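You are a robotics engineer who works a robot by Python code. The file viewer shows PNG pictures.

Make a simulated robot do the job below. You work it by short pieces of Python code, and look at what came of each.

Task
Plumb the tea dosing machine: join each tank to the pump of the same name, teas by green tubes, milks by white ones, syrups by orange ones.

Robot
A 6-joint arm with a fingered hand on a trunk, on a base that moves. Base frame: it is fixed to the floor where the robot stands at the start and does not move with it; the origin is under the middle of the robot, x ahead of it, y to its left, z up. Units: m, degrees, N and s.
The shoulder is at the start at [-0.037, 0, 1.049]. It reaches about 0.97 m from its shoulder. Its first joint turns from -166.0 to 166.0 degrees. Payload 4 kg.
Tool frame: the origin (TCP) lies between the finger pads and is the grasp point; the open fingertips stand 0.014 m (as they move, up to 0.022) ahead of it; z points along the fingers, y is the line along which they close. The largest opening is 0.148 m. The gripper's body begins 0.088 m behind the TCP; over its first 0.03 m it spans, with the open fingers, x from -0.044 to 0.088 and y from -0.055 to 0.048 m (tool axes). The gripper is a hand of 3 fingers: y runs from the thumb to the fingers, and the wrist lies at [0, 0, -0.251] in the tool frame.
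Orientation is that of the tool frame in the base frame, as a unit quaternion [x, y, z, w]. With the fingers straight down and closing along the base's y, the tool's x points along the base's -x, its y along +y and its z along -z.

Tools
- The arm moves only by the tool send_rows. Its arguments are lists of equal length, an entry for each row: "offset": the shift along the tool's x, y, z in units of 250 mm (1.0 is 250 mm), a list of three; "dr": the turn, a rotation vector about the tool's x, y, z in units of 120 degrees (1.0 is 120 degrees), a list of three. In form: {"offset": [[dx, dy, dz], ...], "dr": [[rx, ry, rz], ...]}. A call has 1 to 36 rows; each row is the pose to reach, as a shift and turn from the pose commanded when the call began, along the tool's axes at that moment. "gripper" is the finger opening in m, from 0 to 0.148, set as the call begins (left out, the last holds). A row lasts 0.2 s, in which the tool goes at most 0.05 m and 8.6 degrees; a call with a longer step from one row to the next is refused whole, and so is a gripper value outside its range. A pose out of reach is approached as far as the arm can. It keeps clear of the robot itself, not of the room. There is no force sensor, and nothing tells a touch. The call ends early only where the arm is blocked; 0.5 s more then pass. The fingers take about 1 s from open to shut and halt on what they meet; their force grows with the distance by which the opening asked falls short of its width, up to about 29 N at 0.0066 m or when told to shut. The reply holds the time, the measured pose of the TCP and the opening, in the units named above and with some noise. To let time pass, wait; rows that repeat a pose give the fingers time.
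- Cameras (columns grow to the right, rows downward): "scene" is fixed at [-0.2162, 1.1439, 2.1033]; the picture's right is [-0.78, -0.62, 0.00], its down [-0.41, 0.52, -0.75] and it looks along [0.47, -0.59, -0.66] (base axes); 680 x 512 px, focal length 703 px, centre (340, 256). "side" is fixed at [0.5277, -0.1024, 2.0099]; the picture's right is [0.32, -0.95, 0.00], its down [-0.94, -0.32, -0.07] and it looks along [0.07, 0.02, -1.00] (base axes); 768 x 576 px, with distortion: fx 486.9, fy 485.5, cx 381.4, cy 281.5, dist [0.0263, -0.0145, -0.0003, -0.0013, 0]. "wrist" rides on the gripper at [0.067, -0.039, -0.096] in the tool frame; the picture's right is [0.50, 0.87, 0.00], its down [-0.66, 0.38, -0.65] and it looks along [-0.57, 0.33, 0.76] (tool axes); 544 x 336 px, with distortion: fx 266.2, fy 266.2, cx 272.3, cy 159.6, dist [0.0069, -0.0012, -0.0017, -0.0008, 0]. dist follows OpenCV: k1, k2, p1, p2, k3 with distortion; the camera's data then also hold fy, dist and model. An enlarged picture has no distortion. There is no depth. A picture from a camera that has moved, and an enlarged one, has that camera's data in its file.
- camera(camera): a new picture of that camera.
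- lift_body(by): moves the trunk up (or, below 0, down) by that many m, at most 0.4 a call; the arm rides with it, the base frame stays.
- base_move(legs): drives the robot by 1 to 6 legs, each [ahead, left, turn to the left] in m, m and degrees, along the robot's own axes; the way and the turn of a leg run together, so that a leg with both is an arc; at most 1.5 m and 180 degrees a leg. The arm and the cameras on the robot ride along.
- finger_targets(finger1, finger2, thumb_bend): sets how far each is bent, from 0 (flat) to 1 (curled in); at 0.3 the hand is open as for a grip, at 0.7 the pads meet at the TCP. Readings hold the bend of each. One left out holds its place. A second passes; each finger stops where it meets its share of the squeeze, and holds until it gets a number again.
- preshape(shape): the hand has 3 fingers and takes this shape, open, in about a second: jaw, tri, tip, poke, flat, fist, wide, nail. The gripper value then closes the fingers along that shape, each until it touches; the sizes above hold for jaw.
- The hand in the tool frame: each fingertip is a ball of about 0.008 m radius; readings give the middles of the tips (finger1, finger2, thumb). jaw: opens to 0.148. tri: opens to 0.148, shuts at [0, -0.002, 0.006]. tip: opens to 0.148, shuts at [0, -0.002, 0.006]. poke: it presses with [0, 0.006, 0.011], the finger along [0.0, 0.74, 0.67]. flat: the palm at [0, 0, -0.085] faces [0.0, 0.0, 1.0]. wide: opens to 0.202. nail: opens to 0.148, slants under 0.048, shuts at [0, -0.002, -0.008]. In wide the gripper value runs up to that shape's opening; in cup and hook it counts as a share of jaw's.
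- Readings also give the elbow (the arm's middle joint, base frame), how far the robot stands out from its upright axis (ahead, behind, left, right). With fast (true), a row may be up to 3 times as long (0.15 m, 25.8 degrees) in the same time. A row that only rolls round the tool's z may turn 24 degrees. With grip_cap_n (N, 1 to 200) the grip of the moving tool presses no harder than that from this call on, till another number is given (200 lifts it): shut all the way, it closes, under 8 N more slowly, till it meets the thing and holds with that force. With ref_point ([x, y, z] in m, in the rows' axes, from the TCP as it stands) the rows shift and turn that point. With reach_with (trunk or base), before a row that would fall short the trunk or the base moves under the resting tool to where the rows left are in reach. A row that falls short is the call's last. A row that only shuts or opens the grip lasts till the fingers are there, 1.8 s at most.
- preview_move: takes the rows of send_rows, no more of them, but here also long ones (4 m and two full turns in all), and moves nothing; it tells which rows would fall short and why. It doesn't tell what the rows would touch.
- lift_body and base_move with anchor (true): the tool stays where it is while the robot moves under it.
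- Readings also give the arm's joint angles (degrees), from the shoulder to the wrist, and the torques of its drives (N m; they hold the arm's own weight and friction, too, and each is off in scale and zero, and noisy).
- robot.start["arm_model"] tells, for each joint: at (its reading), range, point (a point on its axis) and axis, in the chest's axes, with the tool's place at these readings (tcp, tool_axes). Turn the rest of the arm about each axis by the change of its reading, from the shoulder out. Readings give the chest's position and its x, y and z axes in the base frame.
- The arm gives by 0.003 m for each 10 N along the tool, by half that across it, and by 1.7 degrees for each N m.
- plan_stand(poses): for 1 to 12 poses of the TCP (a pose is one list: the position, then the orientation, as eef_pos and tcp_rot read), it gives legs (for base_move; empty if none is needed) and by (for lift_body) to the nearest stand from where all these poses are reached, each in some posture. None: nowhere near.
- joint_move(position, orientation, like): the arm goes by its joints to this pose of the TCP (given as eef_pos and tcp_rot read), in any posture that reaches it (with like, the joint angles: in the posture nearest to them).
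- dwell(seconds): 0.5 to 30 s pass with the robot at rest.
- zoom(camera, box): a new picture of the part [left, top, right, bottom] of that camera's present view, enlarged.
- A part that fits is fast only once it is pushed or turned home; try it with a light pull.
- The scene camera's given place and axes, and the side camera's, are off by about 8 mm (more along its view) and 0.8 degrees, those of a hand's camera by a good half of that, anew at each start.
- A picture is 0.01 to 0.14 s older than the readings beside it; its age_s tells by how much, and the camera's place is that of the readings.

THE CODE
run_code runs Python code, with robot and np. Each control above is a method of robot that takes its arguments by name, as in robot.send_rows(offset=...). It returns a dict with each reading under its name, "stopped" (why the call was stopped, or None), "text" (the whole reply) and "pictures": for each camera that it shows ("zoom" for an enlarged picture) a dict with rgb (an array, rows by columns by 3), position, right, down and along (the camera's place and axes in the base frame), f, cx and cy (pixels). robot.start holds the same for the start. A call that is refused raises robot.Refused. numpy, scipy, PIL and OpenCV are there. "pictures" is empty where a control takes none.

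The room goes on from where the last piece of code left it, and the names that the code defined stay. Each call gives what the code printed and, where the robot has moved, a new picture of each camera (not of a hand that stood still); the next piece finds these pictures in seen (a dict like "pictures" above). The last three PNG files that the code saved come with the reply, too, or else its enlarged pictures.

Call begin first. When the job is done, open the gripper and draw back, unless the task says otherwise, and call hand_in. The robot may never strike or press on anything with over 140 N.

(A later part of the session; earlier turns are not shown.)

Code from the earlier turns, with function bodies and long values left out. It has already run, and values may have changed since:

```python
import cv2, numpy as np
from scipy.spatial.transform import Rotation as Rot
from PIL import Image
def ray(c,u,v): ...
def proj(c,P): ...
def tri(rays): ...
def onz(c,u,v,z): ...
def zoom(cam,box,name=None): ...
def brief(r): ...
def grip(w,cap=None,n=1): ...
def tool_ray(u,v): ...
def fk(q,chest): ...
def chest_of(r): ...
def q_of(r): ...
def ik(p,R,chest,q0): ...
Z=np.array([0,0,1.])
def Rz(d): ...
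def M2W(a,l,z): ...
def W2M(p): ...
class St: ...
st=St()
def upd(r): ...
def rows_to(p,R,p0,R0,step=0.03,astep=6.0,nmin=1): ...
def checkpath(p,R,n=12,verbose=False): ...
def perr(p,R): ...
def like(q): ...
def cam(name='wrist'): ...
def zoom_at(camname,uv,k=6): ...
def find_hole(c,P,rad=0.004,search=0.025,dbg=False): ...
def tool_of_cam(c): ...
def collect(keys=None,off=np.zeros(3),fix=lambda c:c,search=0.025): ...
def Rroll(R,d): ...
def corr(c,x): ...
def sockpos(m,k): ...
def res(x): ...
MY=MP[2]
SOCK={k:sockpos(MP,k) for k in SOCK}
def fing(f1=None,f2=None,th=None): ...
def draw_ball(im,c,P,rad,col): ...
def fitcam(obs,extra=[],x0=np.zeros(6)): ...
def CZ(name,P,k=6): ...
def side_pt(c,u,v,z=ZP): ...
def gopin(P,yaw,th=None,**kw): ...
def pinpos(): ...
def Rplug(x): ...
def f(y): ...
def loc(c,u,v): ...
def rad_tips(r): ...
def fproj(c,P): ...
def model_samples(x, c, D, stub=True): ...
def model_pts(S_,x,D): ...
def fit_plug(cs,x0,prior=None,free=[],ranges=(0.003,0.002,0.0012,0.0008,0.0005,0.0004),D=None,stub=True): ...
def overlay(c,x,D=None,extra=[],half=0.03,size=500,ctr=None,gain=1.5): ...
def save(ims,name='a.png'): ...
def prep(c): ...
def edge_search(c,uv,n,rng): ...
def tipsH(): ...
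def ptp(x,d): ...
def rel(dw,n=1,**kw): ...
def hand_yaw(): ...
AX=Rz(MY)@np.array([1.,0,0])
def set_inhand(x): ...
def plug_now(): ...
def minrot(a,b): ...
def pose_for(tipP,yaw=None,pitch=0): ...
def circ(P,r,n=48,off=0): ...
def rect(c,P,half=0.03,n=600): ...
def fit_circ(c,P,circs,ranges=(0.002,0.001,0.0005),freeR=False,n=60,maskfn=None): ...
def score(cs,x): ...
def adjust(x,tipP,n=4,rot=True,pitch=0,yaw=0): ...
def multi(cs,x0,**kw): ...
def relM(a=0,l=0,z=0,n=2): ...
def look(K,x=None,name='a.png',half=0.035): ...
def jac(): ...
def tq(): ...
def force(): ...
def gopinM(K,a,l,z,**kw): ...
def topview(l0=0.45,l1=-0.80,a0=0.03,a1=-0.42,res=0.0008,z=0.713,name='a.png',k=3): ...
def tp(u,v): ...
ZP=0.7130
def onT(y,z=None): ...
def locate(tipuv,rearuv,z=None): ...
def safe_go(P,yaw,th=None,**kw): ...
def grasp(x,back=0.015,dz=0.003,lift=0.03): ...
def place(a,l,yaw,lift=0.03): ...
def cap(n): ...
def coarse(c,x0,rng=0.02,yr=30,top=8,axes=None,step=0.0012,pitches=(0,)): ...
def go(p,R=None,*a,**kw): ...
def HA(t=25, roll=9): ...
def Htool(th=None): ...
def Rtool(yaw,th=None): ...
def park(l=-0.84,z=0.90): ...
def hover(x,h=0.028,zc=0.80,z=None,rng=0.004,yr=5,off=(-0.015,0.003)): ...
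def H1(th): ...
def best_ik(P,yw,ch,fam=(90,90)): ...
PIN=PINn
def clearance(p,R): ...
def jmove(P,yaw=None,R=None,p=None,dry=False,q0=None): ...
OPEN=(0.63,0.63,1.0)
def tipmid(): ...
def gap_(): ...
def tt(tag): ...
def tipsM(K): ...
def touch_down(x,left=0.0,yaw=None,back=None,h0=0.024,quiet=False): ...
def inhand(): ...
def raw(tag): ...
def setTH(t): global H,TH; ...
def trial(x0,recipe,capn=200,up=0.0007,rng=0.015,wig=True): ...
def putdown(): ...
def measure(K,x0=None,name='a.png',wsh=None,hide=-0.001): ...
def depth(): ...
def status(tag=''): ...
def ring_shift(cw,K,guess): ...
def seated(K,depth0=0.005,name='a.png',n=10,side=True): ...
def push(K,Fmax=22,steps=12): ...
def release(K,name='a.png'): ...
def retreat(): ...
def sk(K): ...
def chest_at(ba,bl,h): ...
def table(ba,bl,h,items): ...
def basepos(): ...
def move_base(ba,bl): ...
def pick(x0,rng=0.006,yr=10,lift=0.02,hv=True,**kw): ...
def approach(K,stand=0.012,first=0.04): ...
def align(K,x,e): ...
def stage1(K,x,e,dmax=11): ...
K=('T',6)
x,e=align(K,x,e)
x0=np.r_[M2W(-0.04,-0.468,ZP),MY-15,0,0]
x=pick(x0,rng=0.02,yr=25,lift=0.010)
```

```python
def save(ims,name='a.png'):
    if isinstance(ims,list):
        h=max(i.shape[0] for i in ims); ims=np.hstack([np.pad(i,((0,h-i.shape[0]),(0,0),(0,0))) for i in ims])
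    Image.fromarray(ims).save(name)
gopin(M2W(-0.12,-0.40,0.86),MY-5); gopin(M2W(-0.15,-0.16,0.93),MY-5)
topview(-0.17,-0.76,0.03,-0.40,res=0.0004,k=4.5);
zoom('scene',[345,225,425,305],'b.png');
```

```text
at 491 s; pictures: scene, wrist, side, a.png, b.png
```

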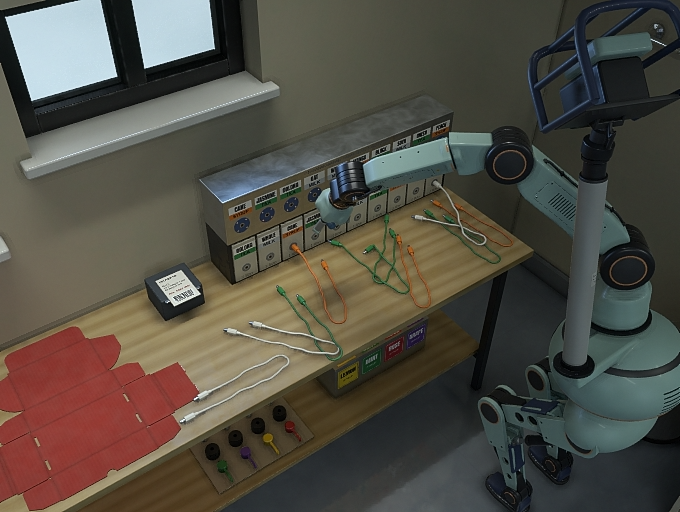

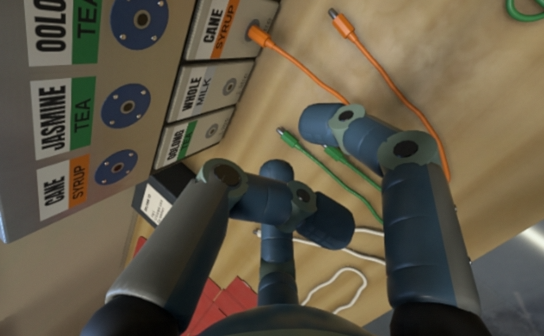

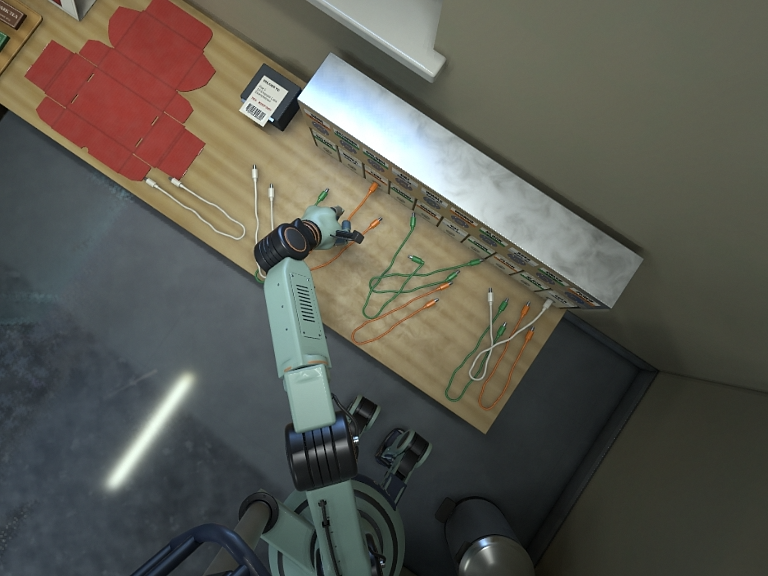

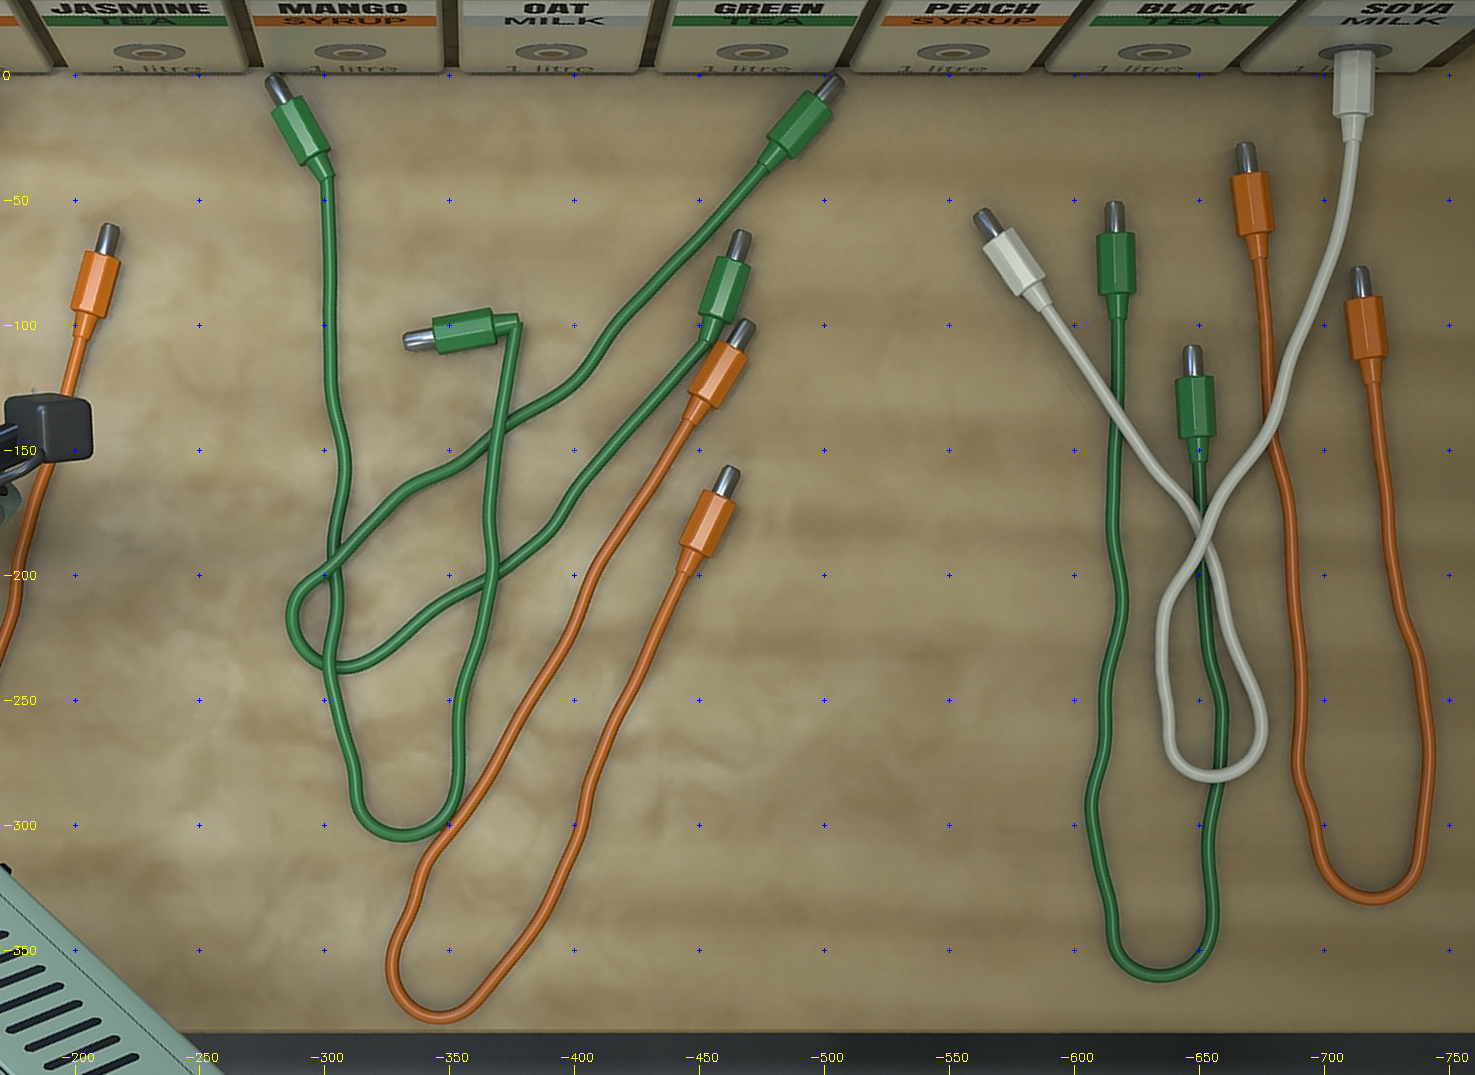

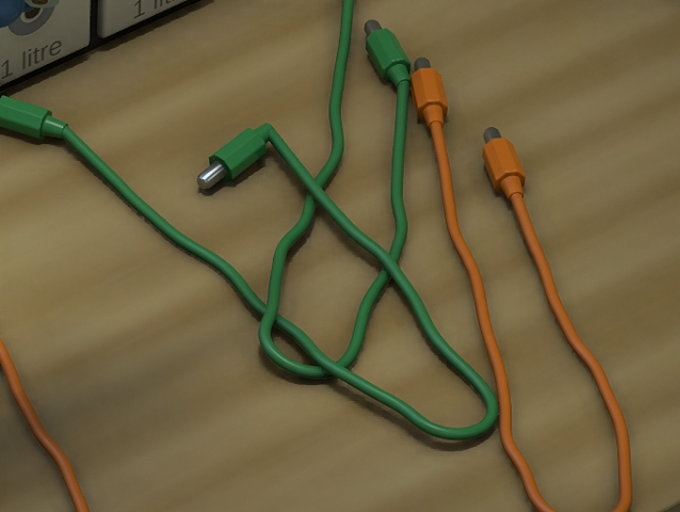

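```python
x0=locate((838,78),(780,152))
yw=x0[3]+8
G=ptp(x0,[-0.030,0,0]); print(W2M(G),clearance(G-Rtool(yw)@PIN,Rtool(yw)))
gopin(G+[0,0,0.09]-0.03*AX,yw); fing(*OPEN); gopin(G+[0,0,0.03]-0.003*AX,yw)
touch_down(x0,yaw=yw,back=0.030,quiet=True)
if st.ok:
    rel([0,0,0.0007],1); fing(0.74,0.74); tt('shut'); rel([0,0,0.004],1)
    relM(-38,5,0,6); tt('dragged'); rel([0,0,-0.004],1); fing(*OPEN); relM(-20,0,35,3)
st.ims.append(overlay(CZ('wrist',x0[:3]-0.04*AX,2.5),x0,size=400,half=0.06,ctr=x0[:3]-0.04*AX)); save(st.ims)
```

```text
side [-0.0111 -0.4973  0.713 ] [-40.6  -0.9   9.2] [(69, 0.81, 0.68)]
[-0.0338 -0.4778  0.7135] 0.022514623721573042
  down 3 [ 1.5 -0.8  2.8] [ -0.9 -16.4  -1.   -0.6  18.   -0.7] [ 0.3  0.7 -4.5]
shut [  3.2 -11.1   1.7   3.5   7.8   3.2] gap 19.0 [0.67, 0.7, 1.0]
dragged [  3.4 -11.2   3.2   3.5   7.8   3.2] gap 19.0 [0.68, 0.7, 1.0]
at 508 s; pictures: scene, wrist, side, a.png
```

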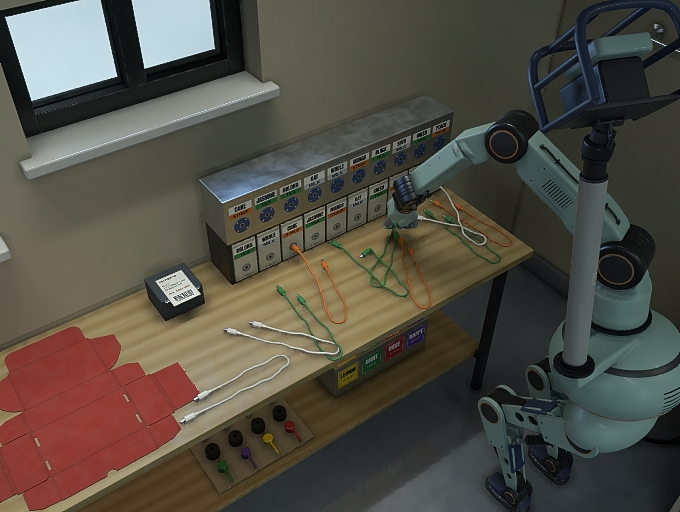

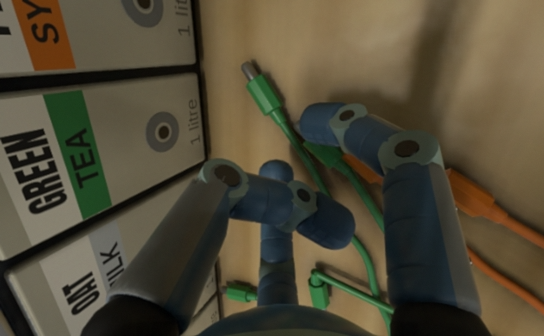

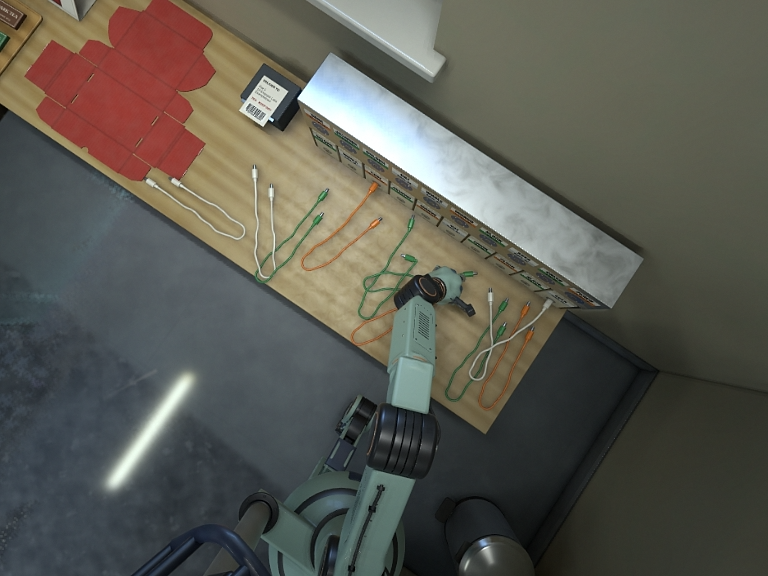

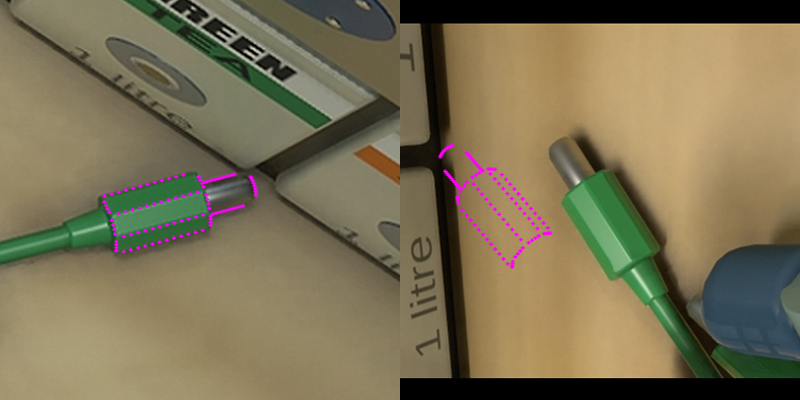

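```python
x0=np.r_[M2W(-0.046,-0.498,ZP),MY-42,0,0]
x=pick(x0,rng=0.012,yr=20,lift=0.010)
if st.ok:
    for i in range(3):
        fing(0.78,0.78); tt('again')
    upd(robot.dwell(seconds=1)); tt('wait')
    x=inhand()
```

```text
wrist [-0.0481 -0.5004  0.7132] [-51.   -0.8   5.7] [(73, 0.84, 0.72)] d [ 0.  -3.2  0.2] q [-21.   46.9  80.5 123.8 -40.  105.6]
  down 4 [-0.9  0.6  3. ] [ -0.9 -18.   -0.6  -2.6  17.4  -0.7] [ 0.7 -1.9 -5.8]
shut [  2.2 -13.1  -0.8   2.6  13.2   0.2] gap 26.3 [0.65, 0.66, 1.0]
lifted [  0.4 -15.7  -2.7   5.8  10.9  -0.7] gap 27.2 [0.63, 0.66, 1.0]
in hand: yaw -13.9 pitch -1.0 roll 4.0 tips in plug [-15.9  -2.3   1.6] gap 27.2 [(75, 0.99, 0.86)]
again [  3.6 -11.6   2.1   6.2  12.5   0.7] gap 24.3 [0.67, 0.66, 1.0]
again [  5.7 -10.8   4.6   5.7  13.9   1.5] gap 24.9 [0.7, 0.66, 1.0]
again [ 6.8 -8.4  8.5  5.9 16.3  1.2] gap 25.8 [0.71, 0.65, 1.0]
wait [ 6.8 -8.4  8.5  5.9 16.3  1.2] gap 25.8 [0.71, 0.65, 1.0]
in hand: yaw 2.9 pitch 3.1 roll 13.1 tips in plug [-15.   -0.4   0.3] gap 25.8 [(67, 0.94, 0.77)]
at 524 s; pictures: scene, wrist, side, a.png
```

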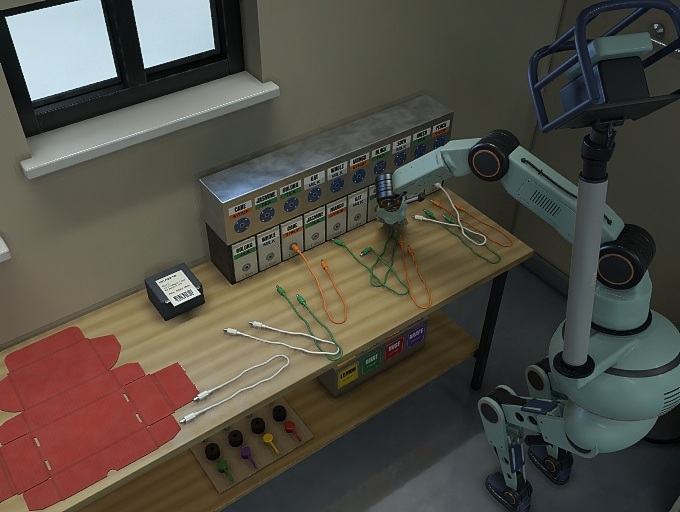

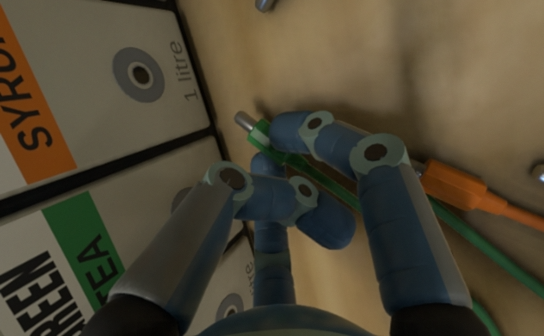

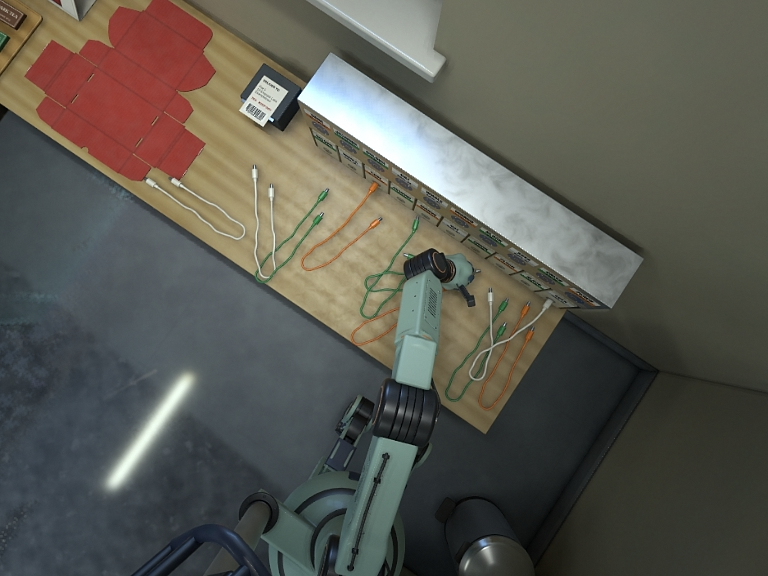

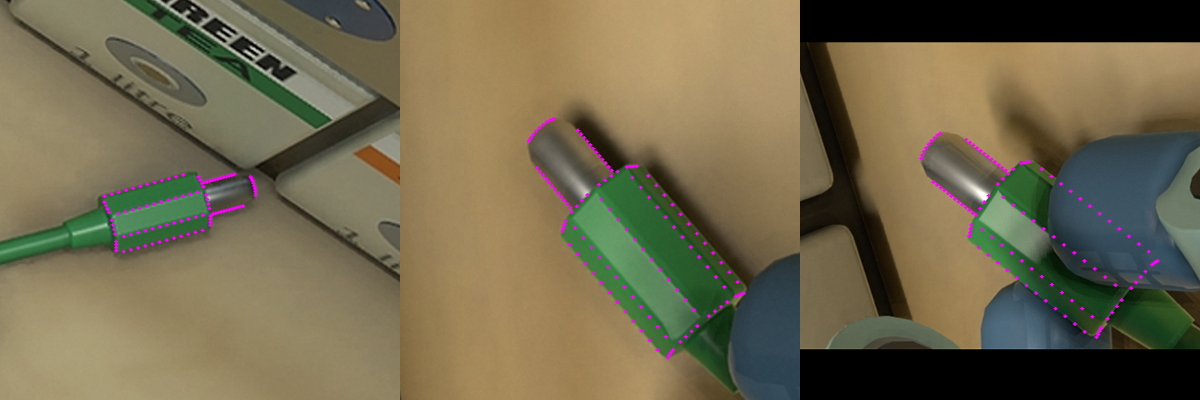

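```python
BACK=0.021
def approach(K,stand=0.012,first=0.04,pitch=3):
    st.wsh=np.zeros(3)
    go(*pose_for(SOCK[K]-first*AX,pitch=pitch),step=0.015,astep=4)
    go(*pose_for(SOCK[K]-stand*AX,pitch=pitch),step=0.008); upd(robot.dwell(seconds=0.5)); tt('at socket'); print(st.q)
    return measure(K)
def align(K,x,e,pitch=2.5):
    for i in range(3):
        if st.qm[0][2]<0.42 or gap_()<22: print('POOR FIT'); st.ok=False; return x,e
        big=abs(x[3]-MY)>6 or abs(x[4]-pitch)>6
        adjust(x,SOCK[K]-(0.009 if big else 0.0055)*AX,rot=(abs(x[3]-MY)>2 or not(-2<x[4]<4.5)),pitch=np.clip(x[4],0,pitch)); x,e=measure(K)
        if np.hypot(e[1],e[2])<0.0013 and abs(x[3]-MY)<3 and -3<x[4]<5 and st.qm[0][2]>0.42: st.ok=True; return x,e
    st.ok=False; return x,e
K=('T',6); rel(0.025*Z,3)
x,e=approach(K,first=0.028); save(st.ims,'b.png'); x,e=align(K,x,e)
cc=CZ('scene',SOCK[K]); save(st.ims+[overlay(cc,x,ctr=SOCK[K],size=520)])
```

```text
at socket [ 6.1 -7.7  6.7  6.7 15.1  1.3] gap 23.4 [0.71, 0.66, 1.0]
[-13.8  42.1  89.2 117.5 -12.1  74.3]
tip-socket mm [-12.26  -4.19   2.64] yaw -5.1 pitch 11.8 roll 20.1 [(61, 0.89, 0.69), (52, 0.81, 0.73)] hole True 0.97 wsh [0.5 0.2 0.4] wrist only [-11.4  -3.2   1.2] [-6.  13.4] 0.76
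tip-socket mm [-7.15 -2.74 -2.66] yaw -11.6 pitch 11.4 roll 22.6 [(50, 0.82, 0.71), (11, 0.91, 0.49)] hole True 0.97 wsh [0.3 0.  0.1] wrist only [-7.7 -4.2 -0.2] [-10.9   9.2] 0.79
tip-socket mm [-9.65 -4.45  2.36] yaw -10.9 pitch 11.7 roll 23.6 [(50, 0.84, 0.67), (2, 0.5, 0.22)] hole False 0.97 wsh [-0.8 -0.  -0.3] wrist only [-9.7 -4.6  2.6] [-10.8  11.7] 0.68
tip-socket mm [-10.73  -1.56  -1.27] yaw -7.4 pitch 8.3 roll 21.0 [(52, 0.98, 0.79), (0, 0, 0.0)] hole False 0.96 wsh [ 1.5 -0.5  0.1] wrist only [-10.7  -1.6  -1.2] [-7.3  8.2] 0.79
at 537 s; pictures: scene, wrist, side, b.png, a.png
```

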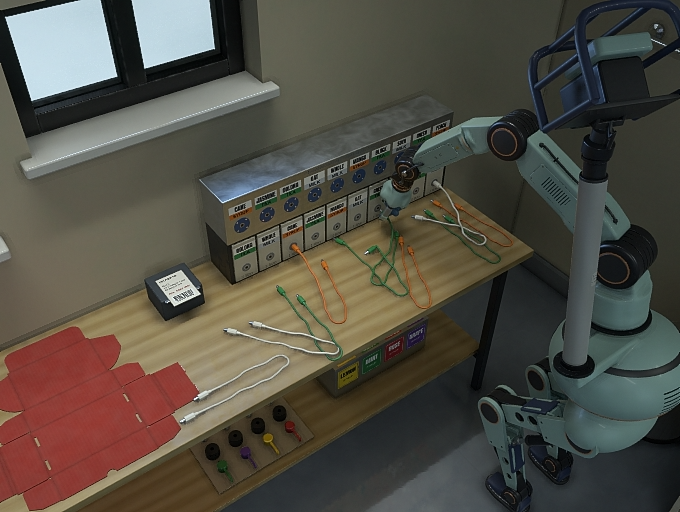

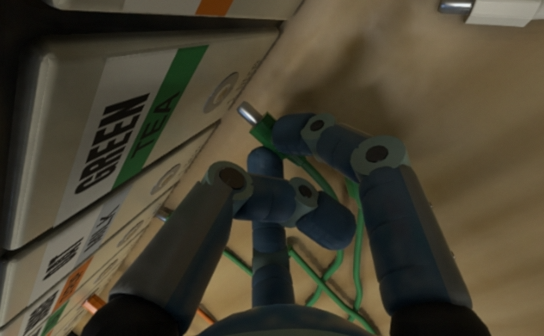

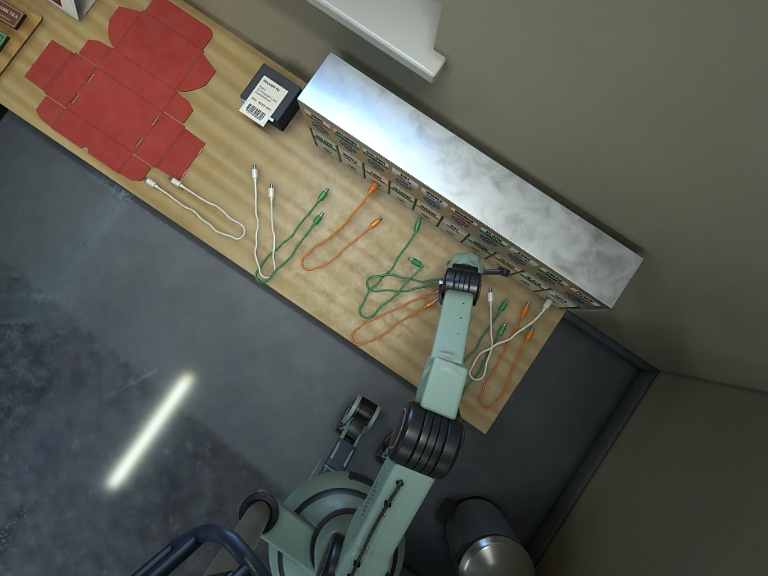

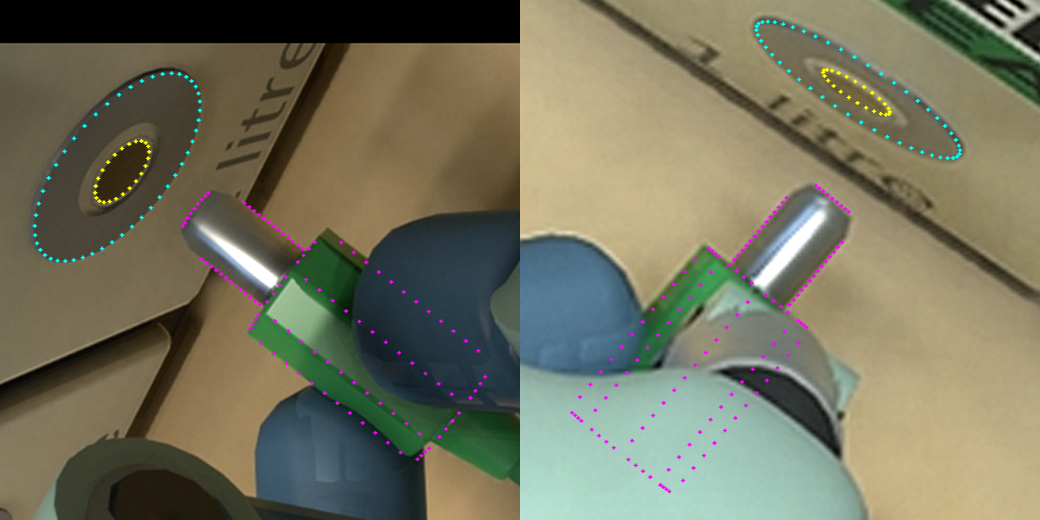

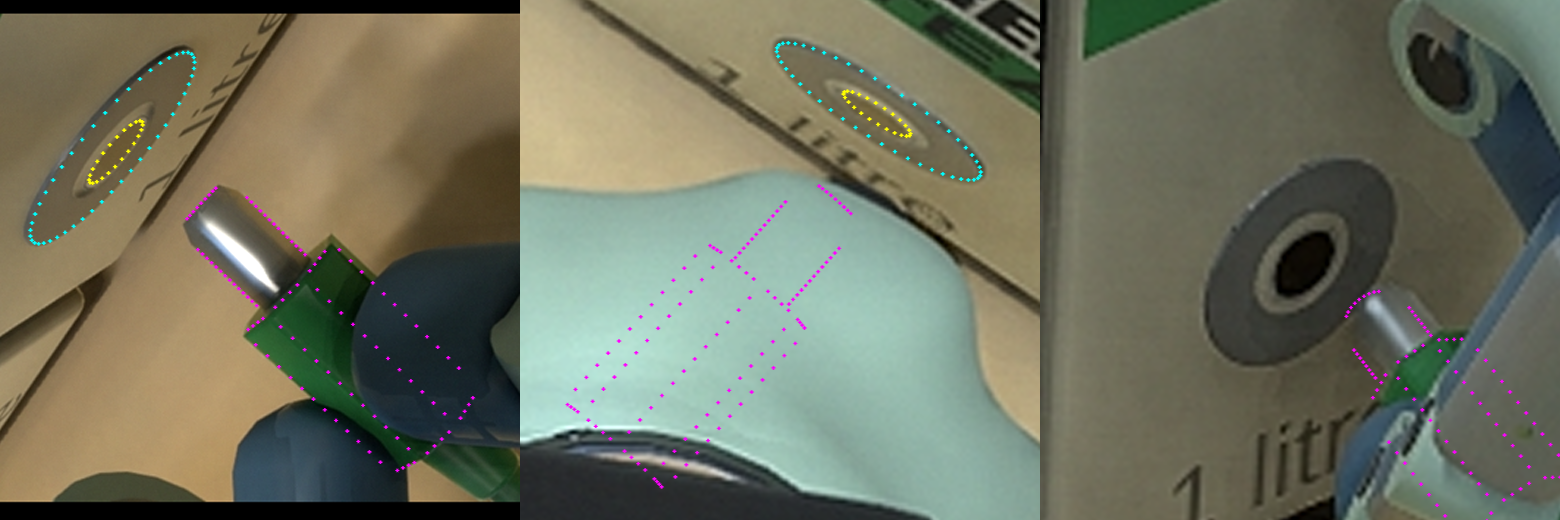

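```python
relM(-35,-15,-5,4); tt('back')
P=pinpos(); gopin([P[0],P[1],ZP+0.006],MY-15,step=0.006,astep=3); tt('down'); m=tipmid(); fing(*OPEN); relM(-10,0,25,3)
x0=np.r_[m+Rz(MY-28)@[0.015,0,0],MY-28,0,0]; x0[2]=ZP
BACK=0.030
def inhand(back=None):
    back=BACK if back is None else back
    m=tipmid(); yw=hand_yaw(); x0=np.r_[m+Rz(yw)@[back,0,-0.002],yw,0,0]
    cw=CZ('wrist',ptp(x0,[-0.006,0,0]),3.6)
    def pri(y):
        d=Rplug([0,0,0,y[3],y[4],0]).T@(m-y[:3]); return [(d[1]-0.0)/0.0015]
    starts=[]
    for dy in (-24,-16,-8,0,8,16,24):
        y=np.r_[m+Rz(yw+dy)@[back,0,-0.002],yw+dy,0,0]
        starts+=coarse(cw,y,rng=0.009,yr=0,top=2,axes=(Rz(yw+dy)@[1,0,0],Z),step=0.001,pitches=(-16,-8,0,8,16))
    x,q_=multi([cw],x0,prior=pri,starts=starts)
    print('in hand: yaw',round(x[3]-yw,1),'pitch',round(x[4],1),'roll',round(x[5],1),'tips in plug',(Rplug([0,0,0,x[3],x[4],0]).T@(m-x[:3])*1000).round(1),'gap',gap_(),q_)
    st.ok=q_[0][2]>0.45 and gap_()>15
    set_inhand(x); st.ims=st.ims[:2]+[overlay(cw,x,size=400)]; save(st.ims); return x
def pick(x0,rng=0.006,yr=10,lift=0.02,hv=True,num=0.76,**kw):
    x=hover(x0,rng=rng,yr=yr,off=(-0.010,0)) if hv else x0
    if hv and not st.ok: save(st.ims); print('NOT FOUND'); return x
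    touch_down(x,quiet=True,**kw)
    if not st.ok: print('BLOCKED'); st.ims=st.ims[:2]+[overlay(CZ('wrist',x[:3],2.5),x,size=400,half=0.04)]; save(st.ims); return x
    rel([0,0,0.0007],1); fing(num,num); tt('shut')
    rel([0,0,lift],5); upd(robot.dwell(seconds=0.5)); tt('lifted')
    return inhand()
st.ims=[]; x=pick(x0,rng=0.02,yr=30,lift=0.012)
```

```text
back [ 3.9 -8.5  6.2  7.9 13.4  4. ] gap 22.4 [0.71, 0.68, 1.0]
down [ 3.3 -2.8  8.3  6.4  7.4  5.8] gap 10.9 [0.73, 0.71, 1.0]
wrist [-0.0832 -0.4809  0.713 ] [-52.5  -0.3   4.5] [(81, 0.07, 0.1)] d [-22.6  -0.9   0. ] q [-20.3  41.4  92.9 111.  -29.5 107.3]
NOT FOUND
at 546 s; pictures: scene, wrist, side, a.png
```

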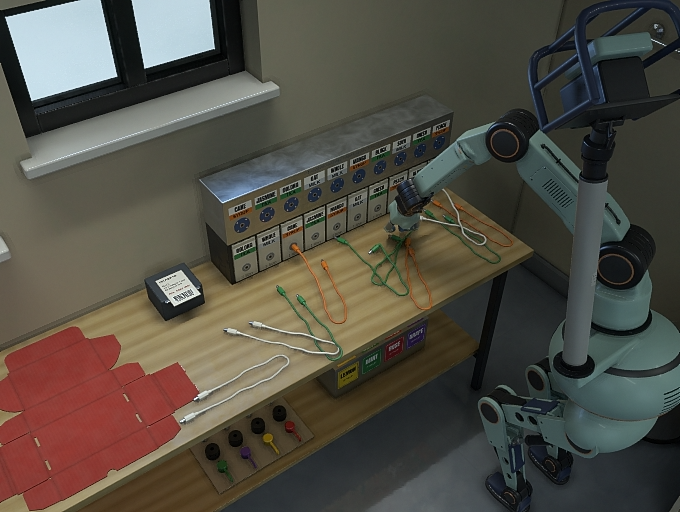

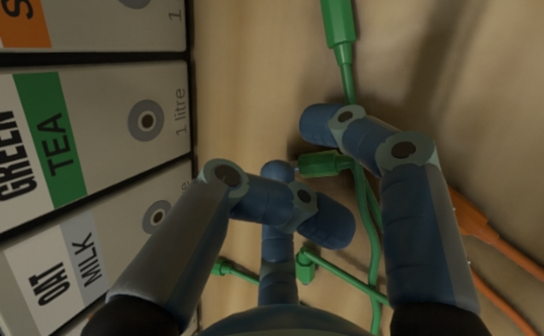

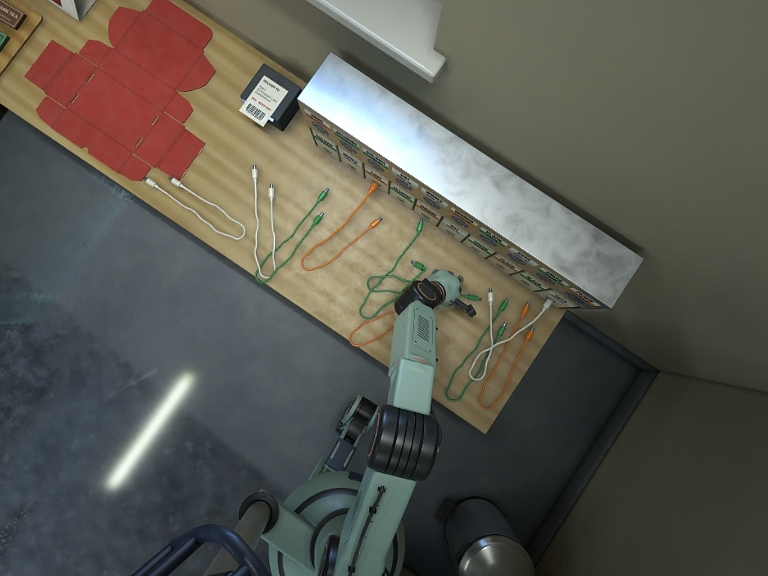

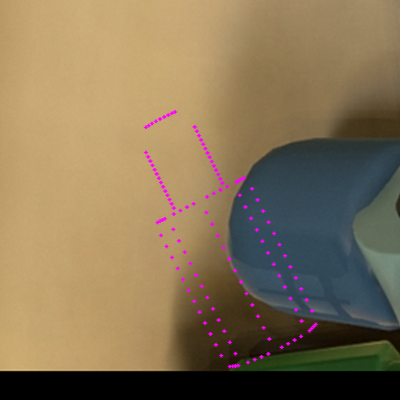

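```python
def aside(l=-0.16):
    P=W2M(pinpos()); gopin(M2W(min(P[0],-0.11),P[1],max(P[2],0.84)),hand_yaw()); gopin(M2W(-0.15,l,0.93),MY-5)
aside(); topview(-0.17,-0.76,0.03,-0.40,res=0.0005,k=4.5);
```

```text
at 550 s; pictures: scene, wrist, side, a.png
```

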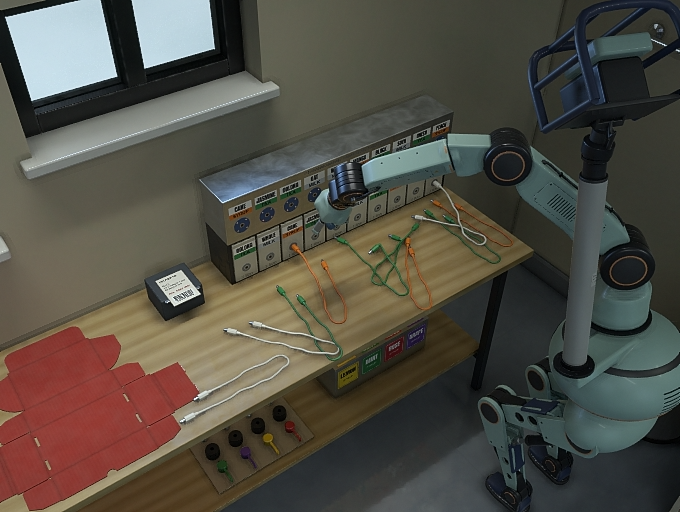

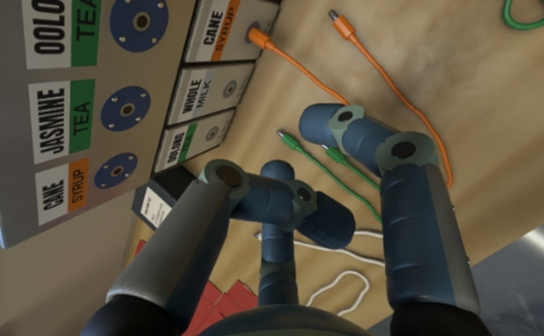

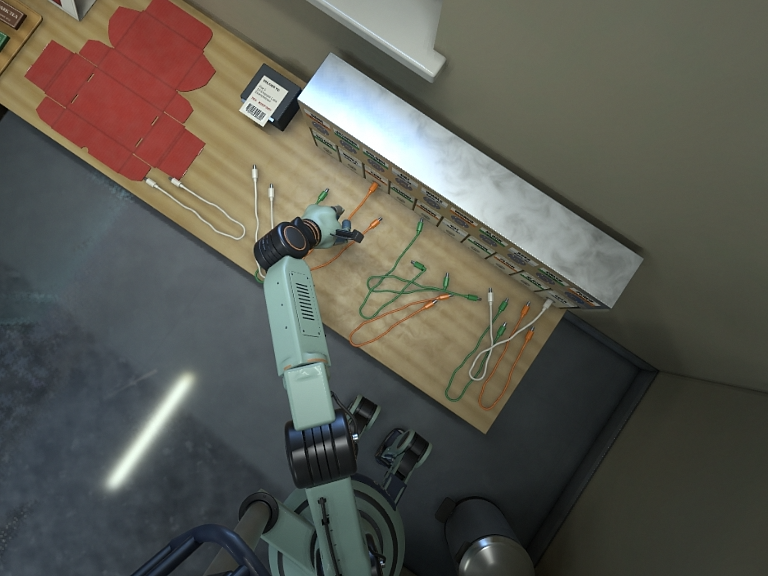

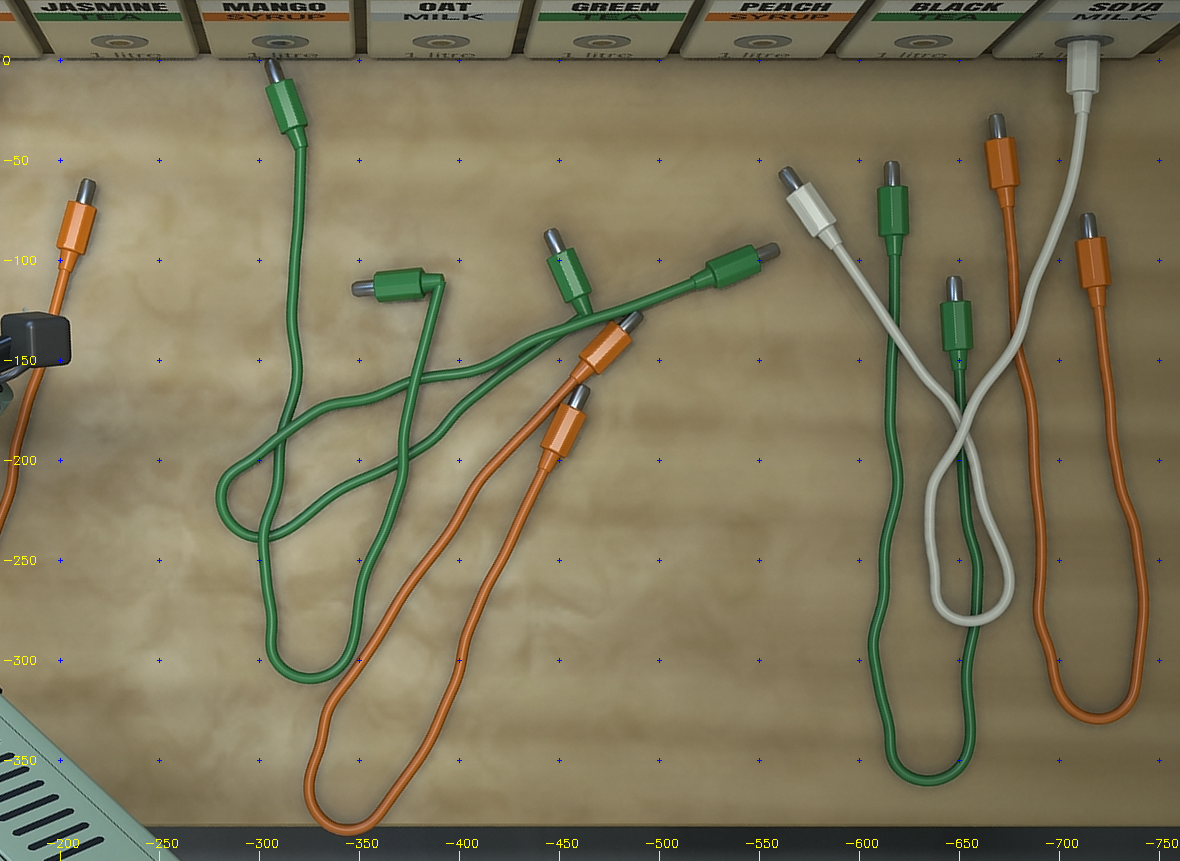

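```python
def simpath(pts,q=None):
    q=st.q.copy() if q is None else q; p0,R0=st.p,st.R
    for (a,l,z,yw) in pts:
        R=Rtool(MY+yw); p=M2W(a,l,z)-R@PIN; rv=Rot.from_matrix(R0.T@R).as_rotvec(); m=99
        for s in np.linspace(0,1,9)[1:]:
            q,e=ik(p0+s*(p-p0),R0@Rot.from_rotvec(s*rv).as_matrix(),st.ch,q); m=min(m,abs(q[4]))
        p0,R0=p,R; print((a,l,z,yw),q.round(0),round(e,4),'min|J6|',round(m),'clear',round(clearance(p,R),3))
simpath([(-.135,-.384,.8,-14),(-.135,-.384,.715,-14),(-.25,-.375,.73,0),(-.34,-.36,.74,10),(-.34,-.30,.82,10),(-.12,-.27,.78,0)])
```

```text
(-0.135, -0.384, 0.8, -14) [-28.  33.  99. 112. -28.  99.] 0.0 min|J6| 28 clear 0.124
(-0.135, -0.384, 0.715, -14) [-28.  43.  97.  96. -26. 117.] 0.0 min|J6| 26 clear 0.124
(-0.25, -0.375, 0.73, 0) [-32.  33. 122.  59. -25. 148.] 0.0 min|J6| 24 clear 0.239
(-0.34, -0.36, 0.74, 10) [-39.  28. 136.  44. -31. 161.] 0.0 min|J6| 26 clear 0.323
(-0.34, -0.3, 0.82, 10) [-48.  19. 129.  81. -27. 128.] 0.0 min|J6| 26 clear 0.323
(-0.12, -0.27, 0.78, 0) [-35.  42.  86. 119. -27.  85.] 0.0 min|J6| 24 clear 0.109
at 550 s; pictures: none, as the robot has not moved
```

```python
Pa=tp(433,305); Pb=tp(418,365); ax=(Pa-Pb)/np.linalg.norm(Pa-Pb); yw=np.degrees(np.arctan2(ax[1],ax[0])); G=tp(427,332); print(W2M(G),yw-MY)
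xt=np.r_[G,yw,0,0]
gopin(G+[0,0,0.09],yw); fing(0.64,0.64,1.0)
touch_down(xt,back=0.0,quiet=True)
im=overlay(CZ('wrist',G,3),xt,size=400,half=0.04)
if st.ok:
    rel([0,0,0.0005],1); fing(0.76,0.76); tt('shut'); rel([0,0,0.012],3); tt('lifted')
    im2=overlay(CZ('wrist',G,3),xt,size=400,half=0.04); save([im,im2],'b.png')
    if gap_()>14.5:
        gopin(M2W(-0.235,-0.378,0.73),MY-5,step=0.008); tt('pulled')
topview(-0.17,-0.76,0.03,-0.50,res=0.0006,k=4.5);
```

```text
[-0.136  -0.3835  0.713 ] -14.036243467926509
  down 2 [ 0.1 -1.6  1.4] [ -0.8 -15.9   0.5  -0.7  15.4   0. ] [ 0.5 -0.1 -1.1]
shut [ 4.6 -4.3  8.7  3.8 11.1  3.9] gap 16.2 [0.73, 0.7, 1.0]
lifted [ 4.6 -4.3  8.7  3.8 11.1  3.9] gap 16.2 [0.73, 0.7, 1.0]
pulled [ 4.6 -4.3  8.7  3.8 11.1  3.9] gap 16.2 [0.73, 0.7, 1.0]
at 566 s; pictures: scene, wrist, side, b.png, a.png
```

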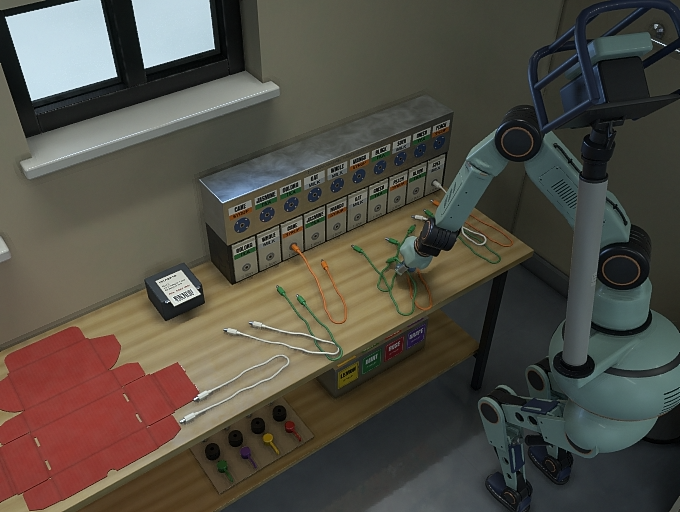

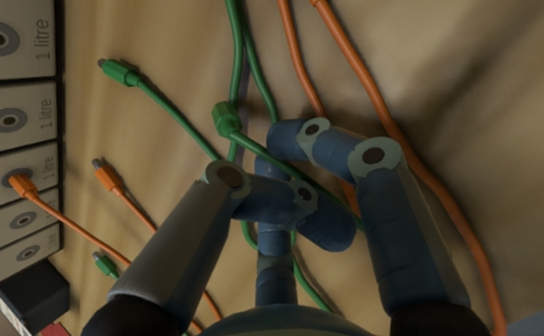

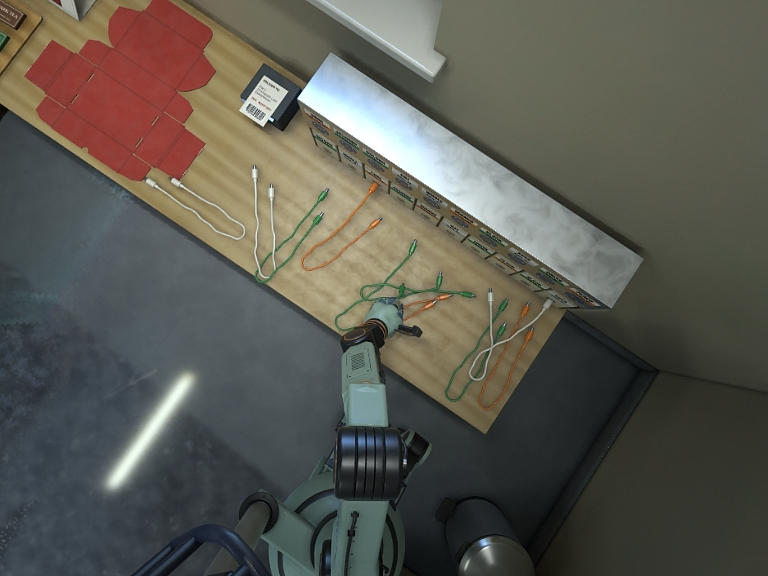

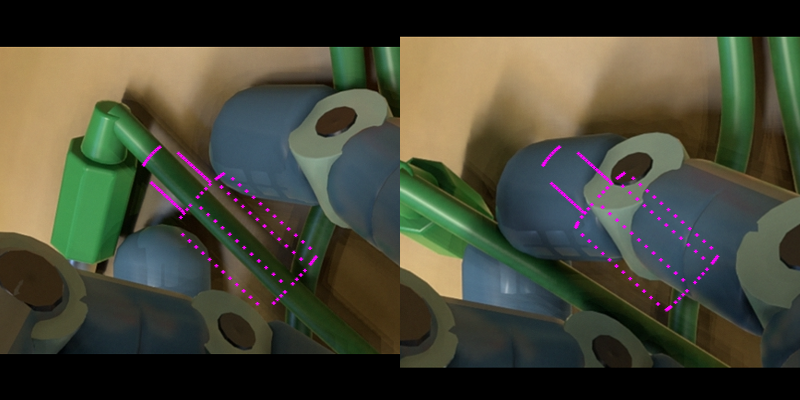

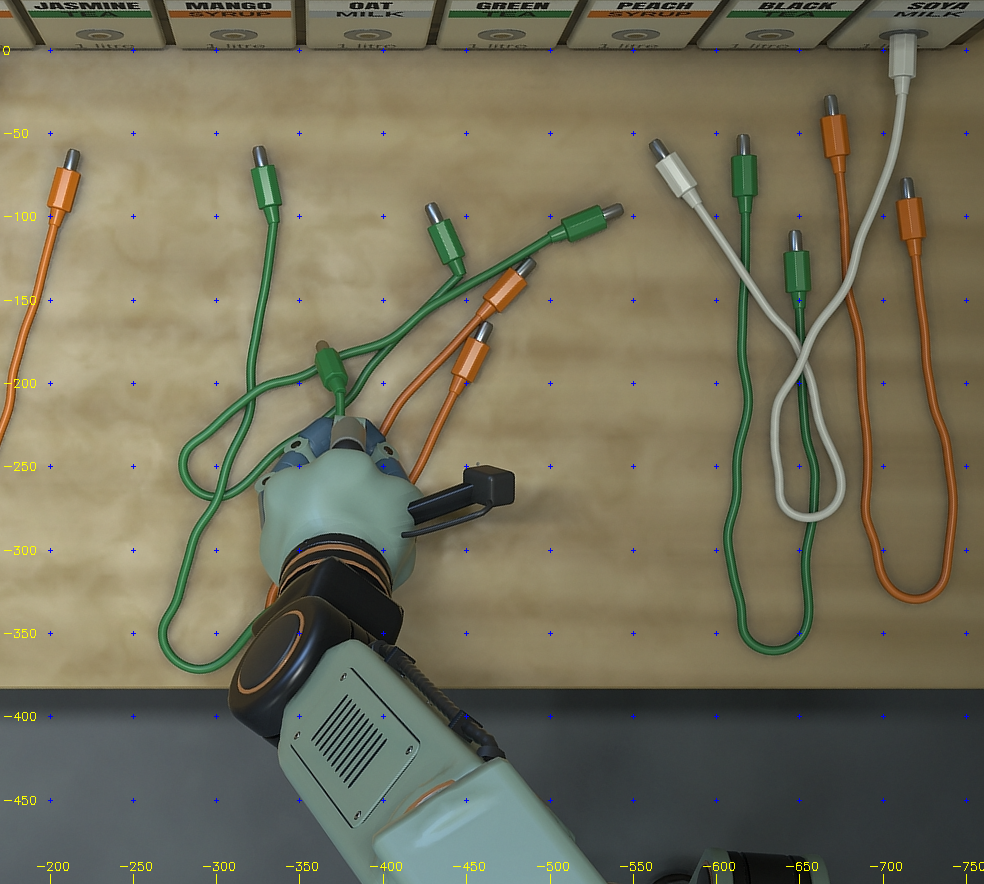

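```python
gopin(M2W(-0.35,-0.37,0.76),MY+8,step=0.008); tt('pulled'); print(st.q)
topview(-0.12,-0.70,0.03,-0.58,res=0.0007,k=4); zoom('scene',[340,230,460,350],'b.png');
```

```text
pulled [ 4.6 -4.3  8.7  3.8 11.1  3.9] gap 16.2 [0.73, 0.7, 1.0]
[-40.1  24.  138.6  48.8 -30.8 158.9]
at 575 s; pictures: scene, wrist, side, a.png, b.png
```

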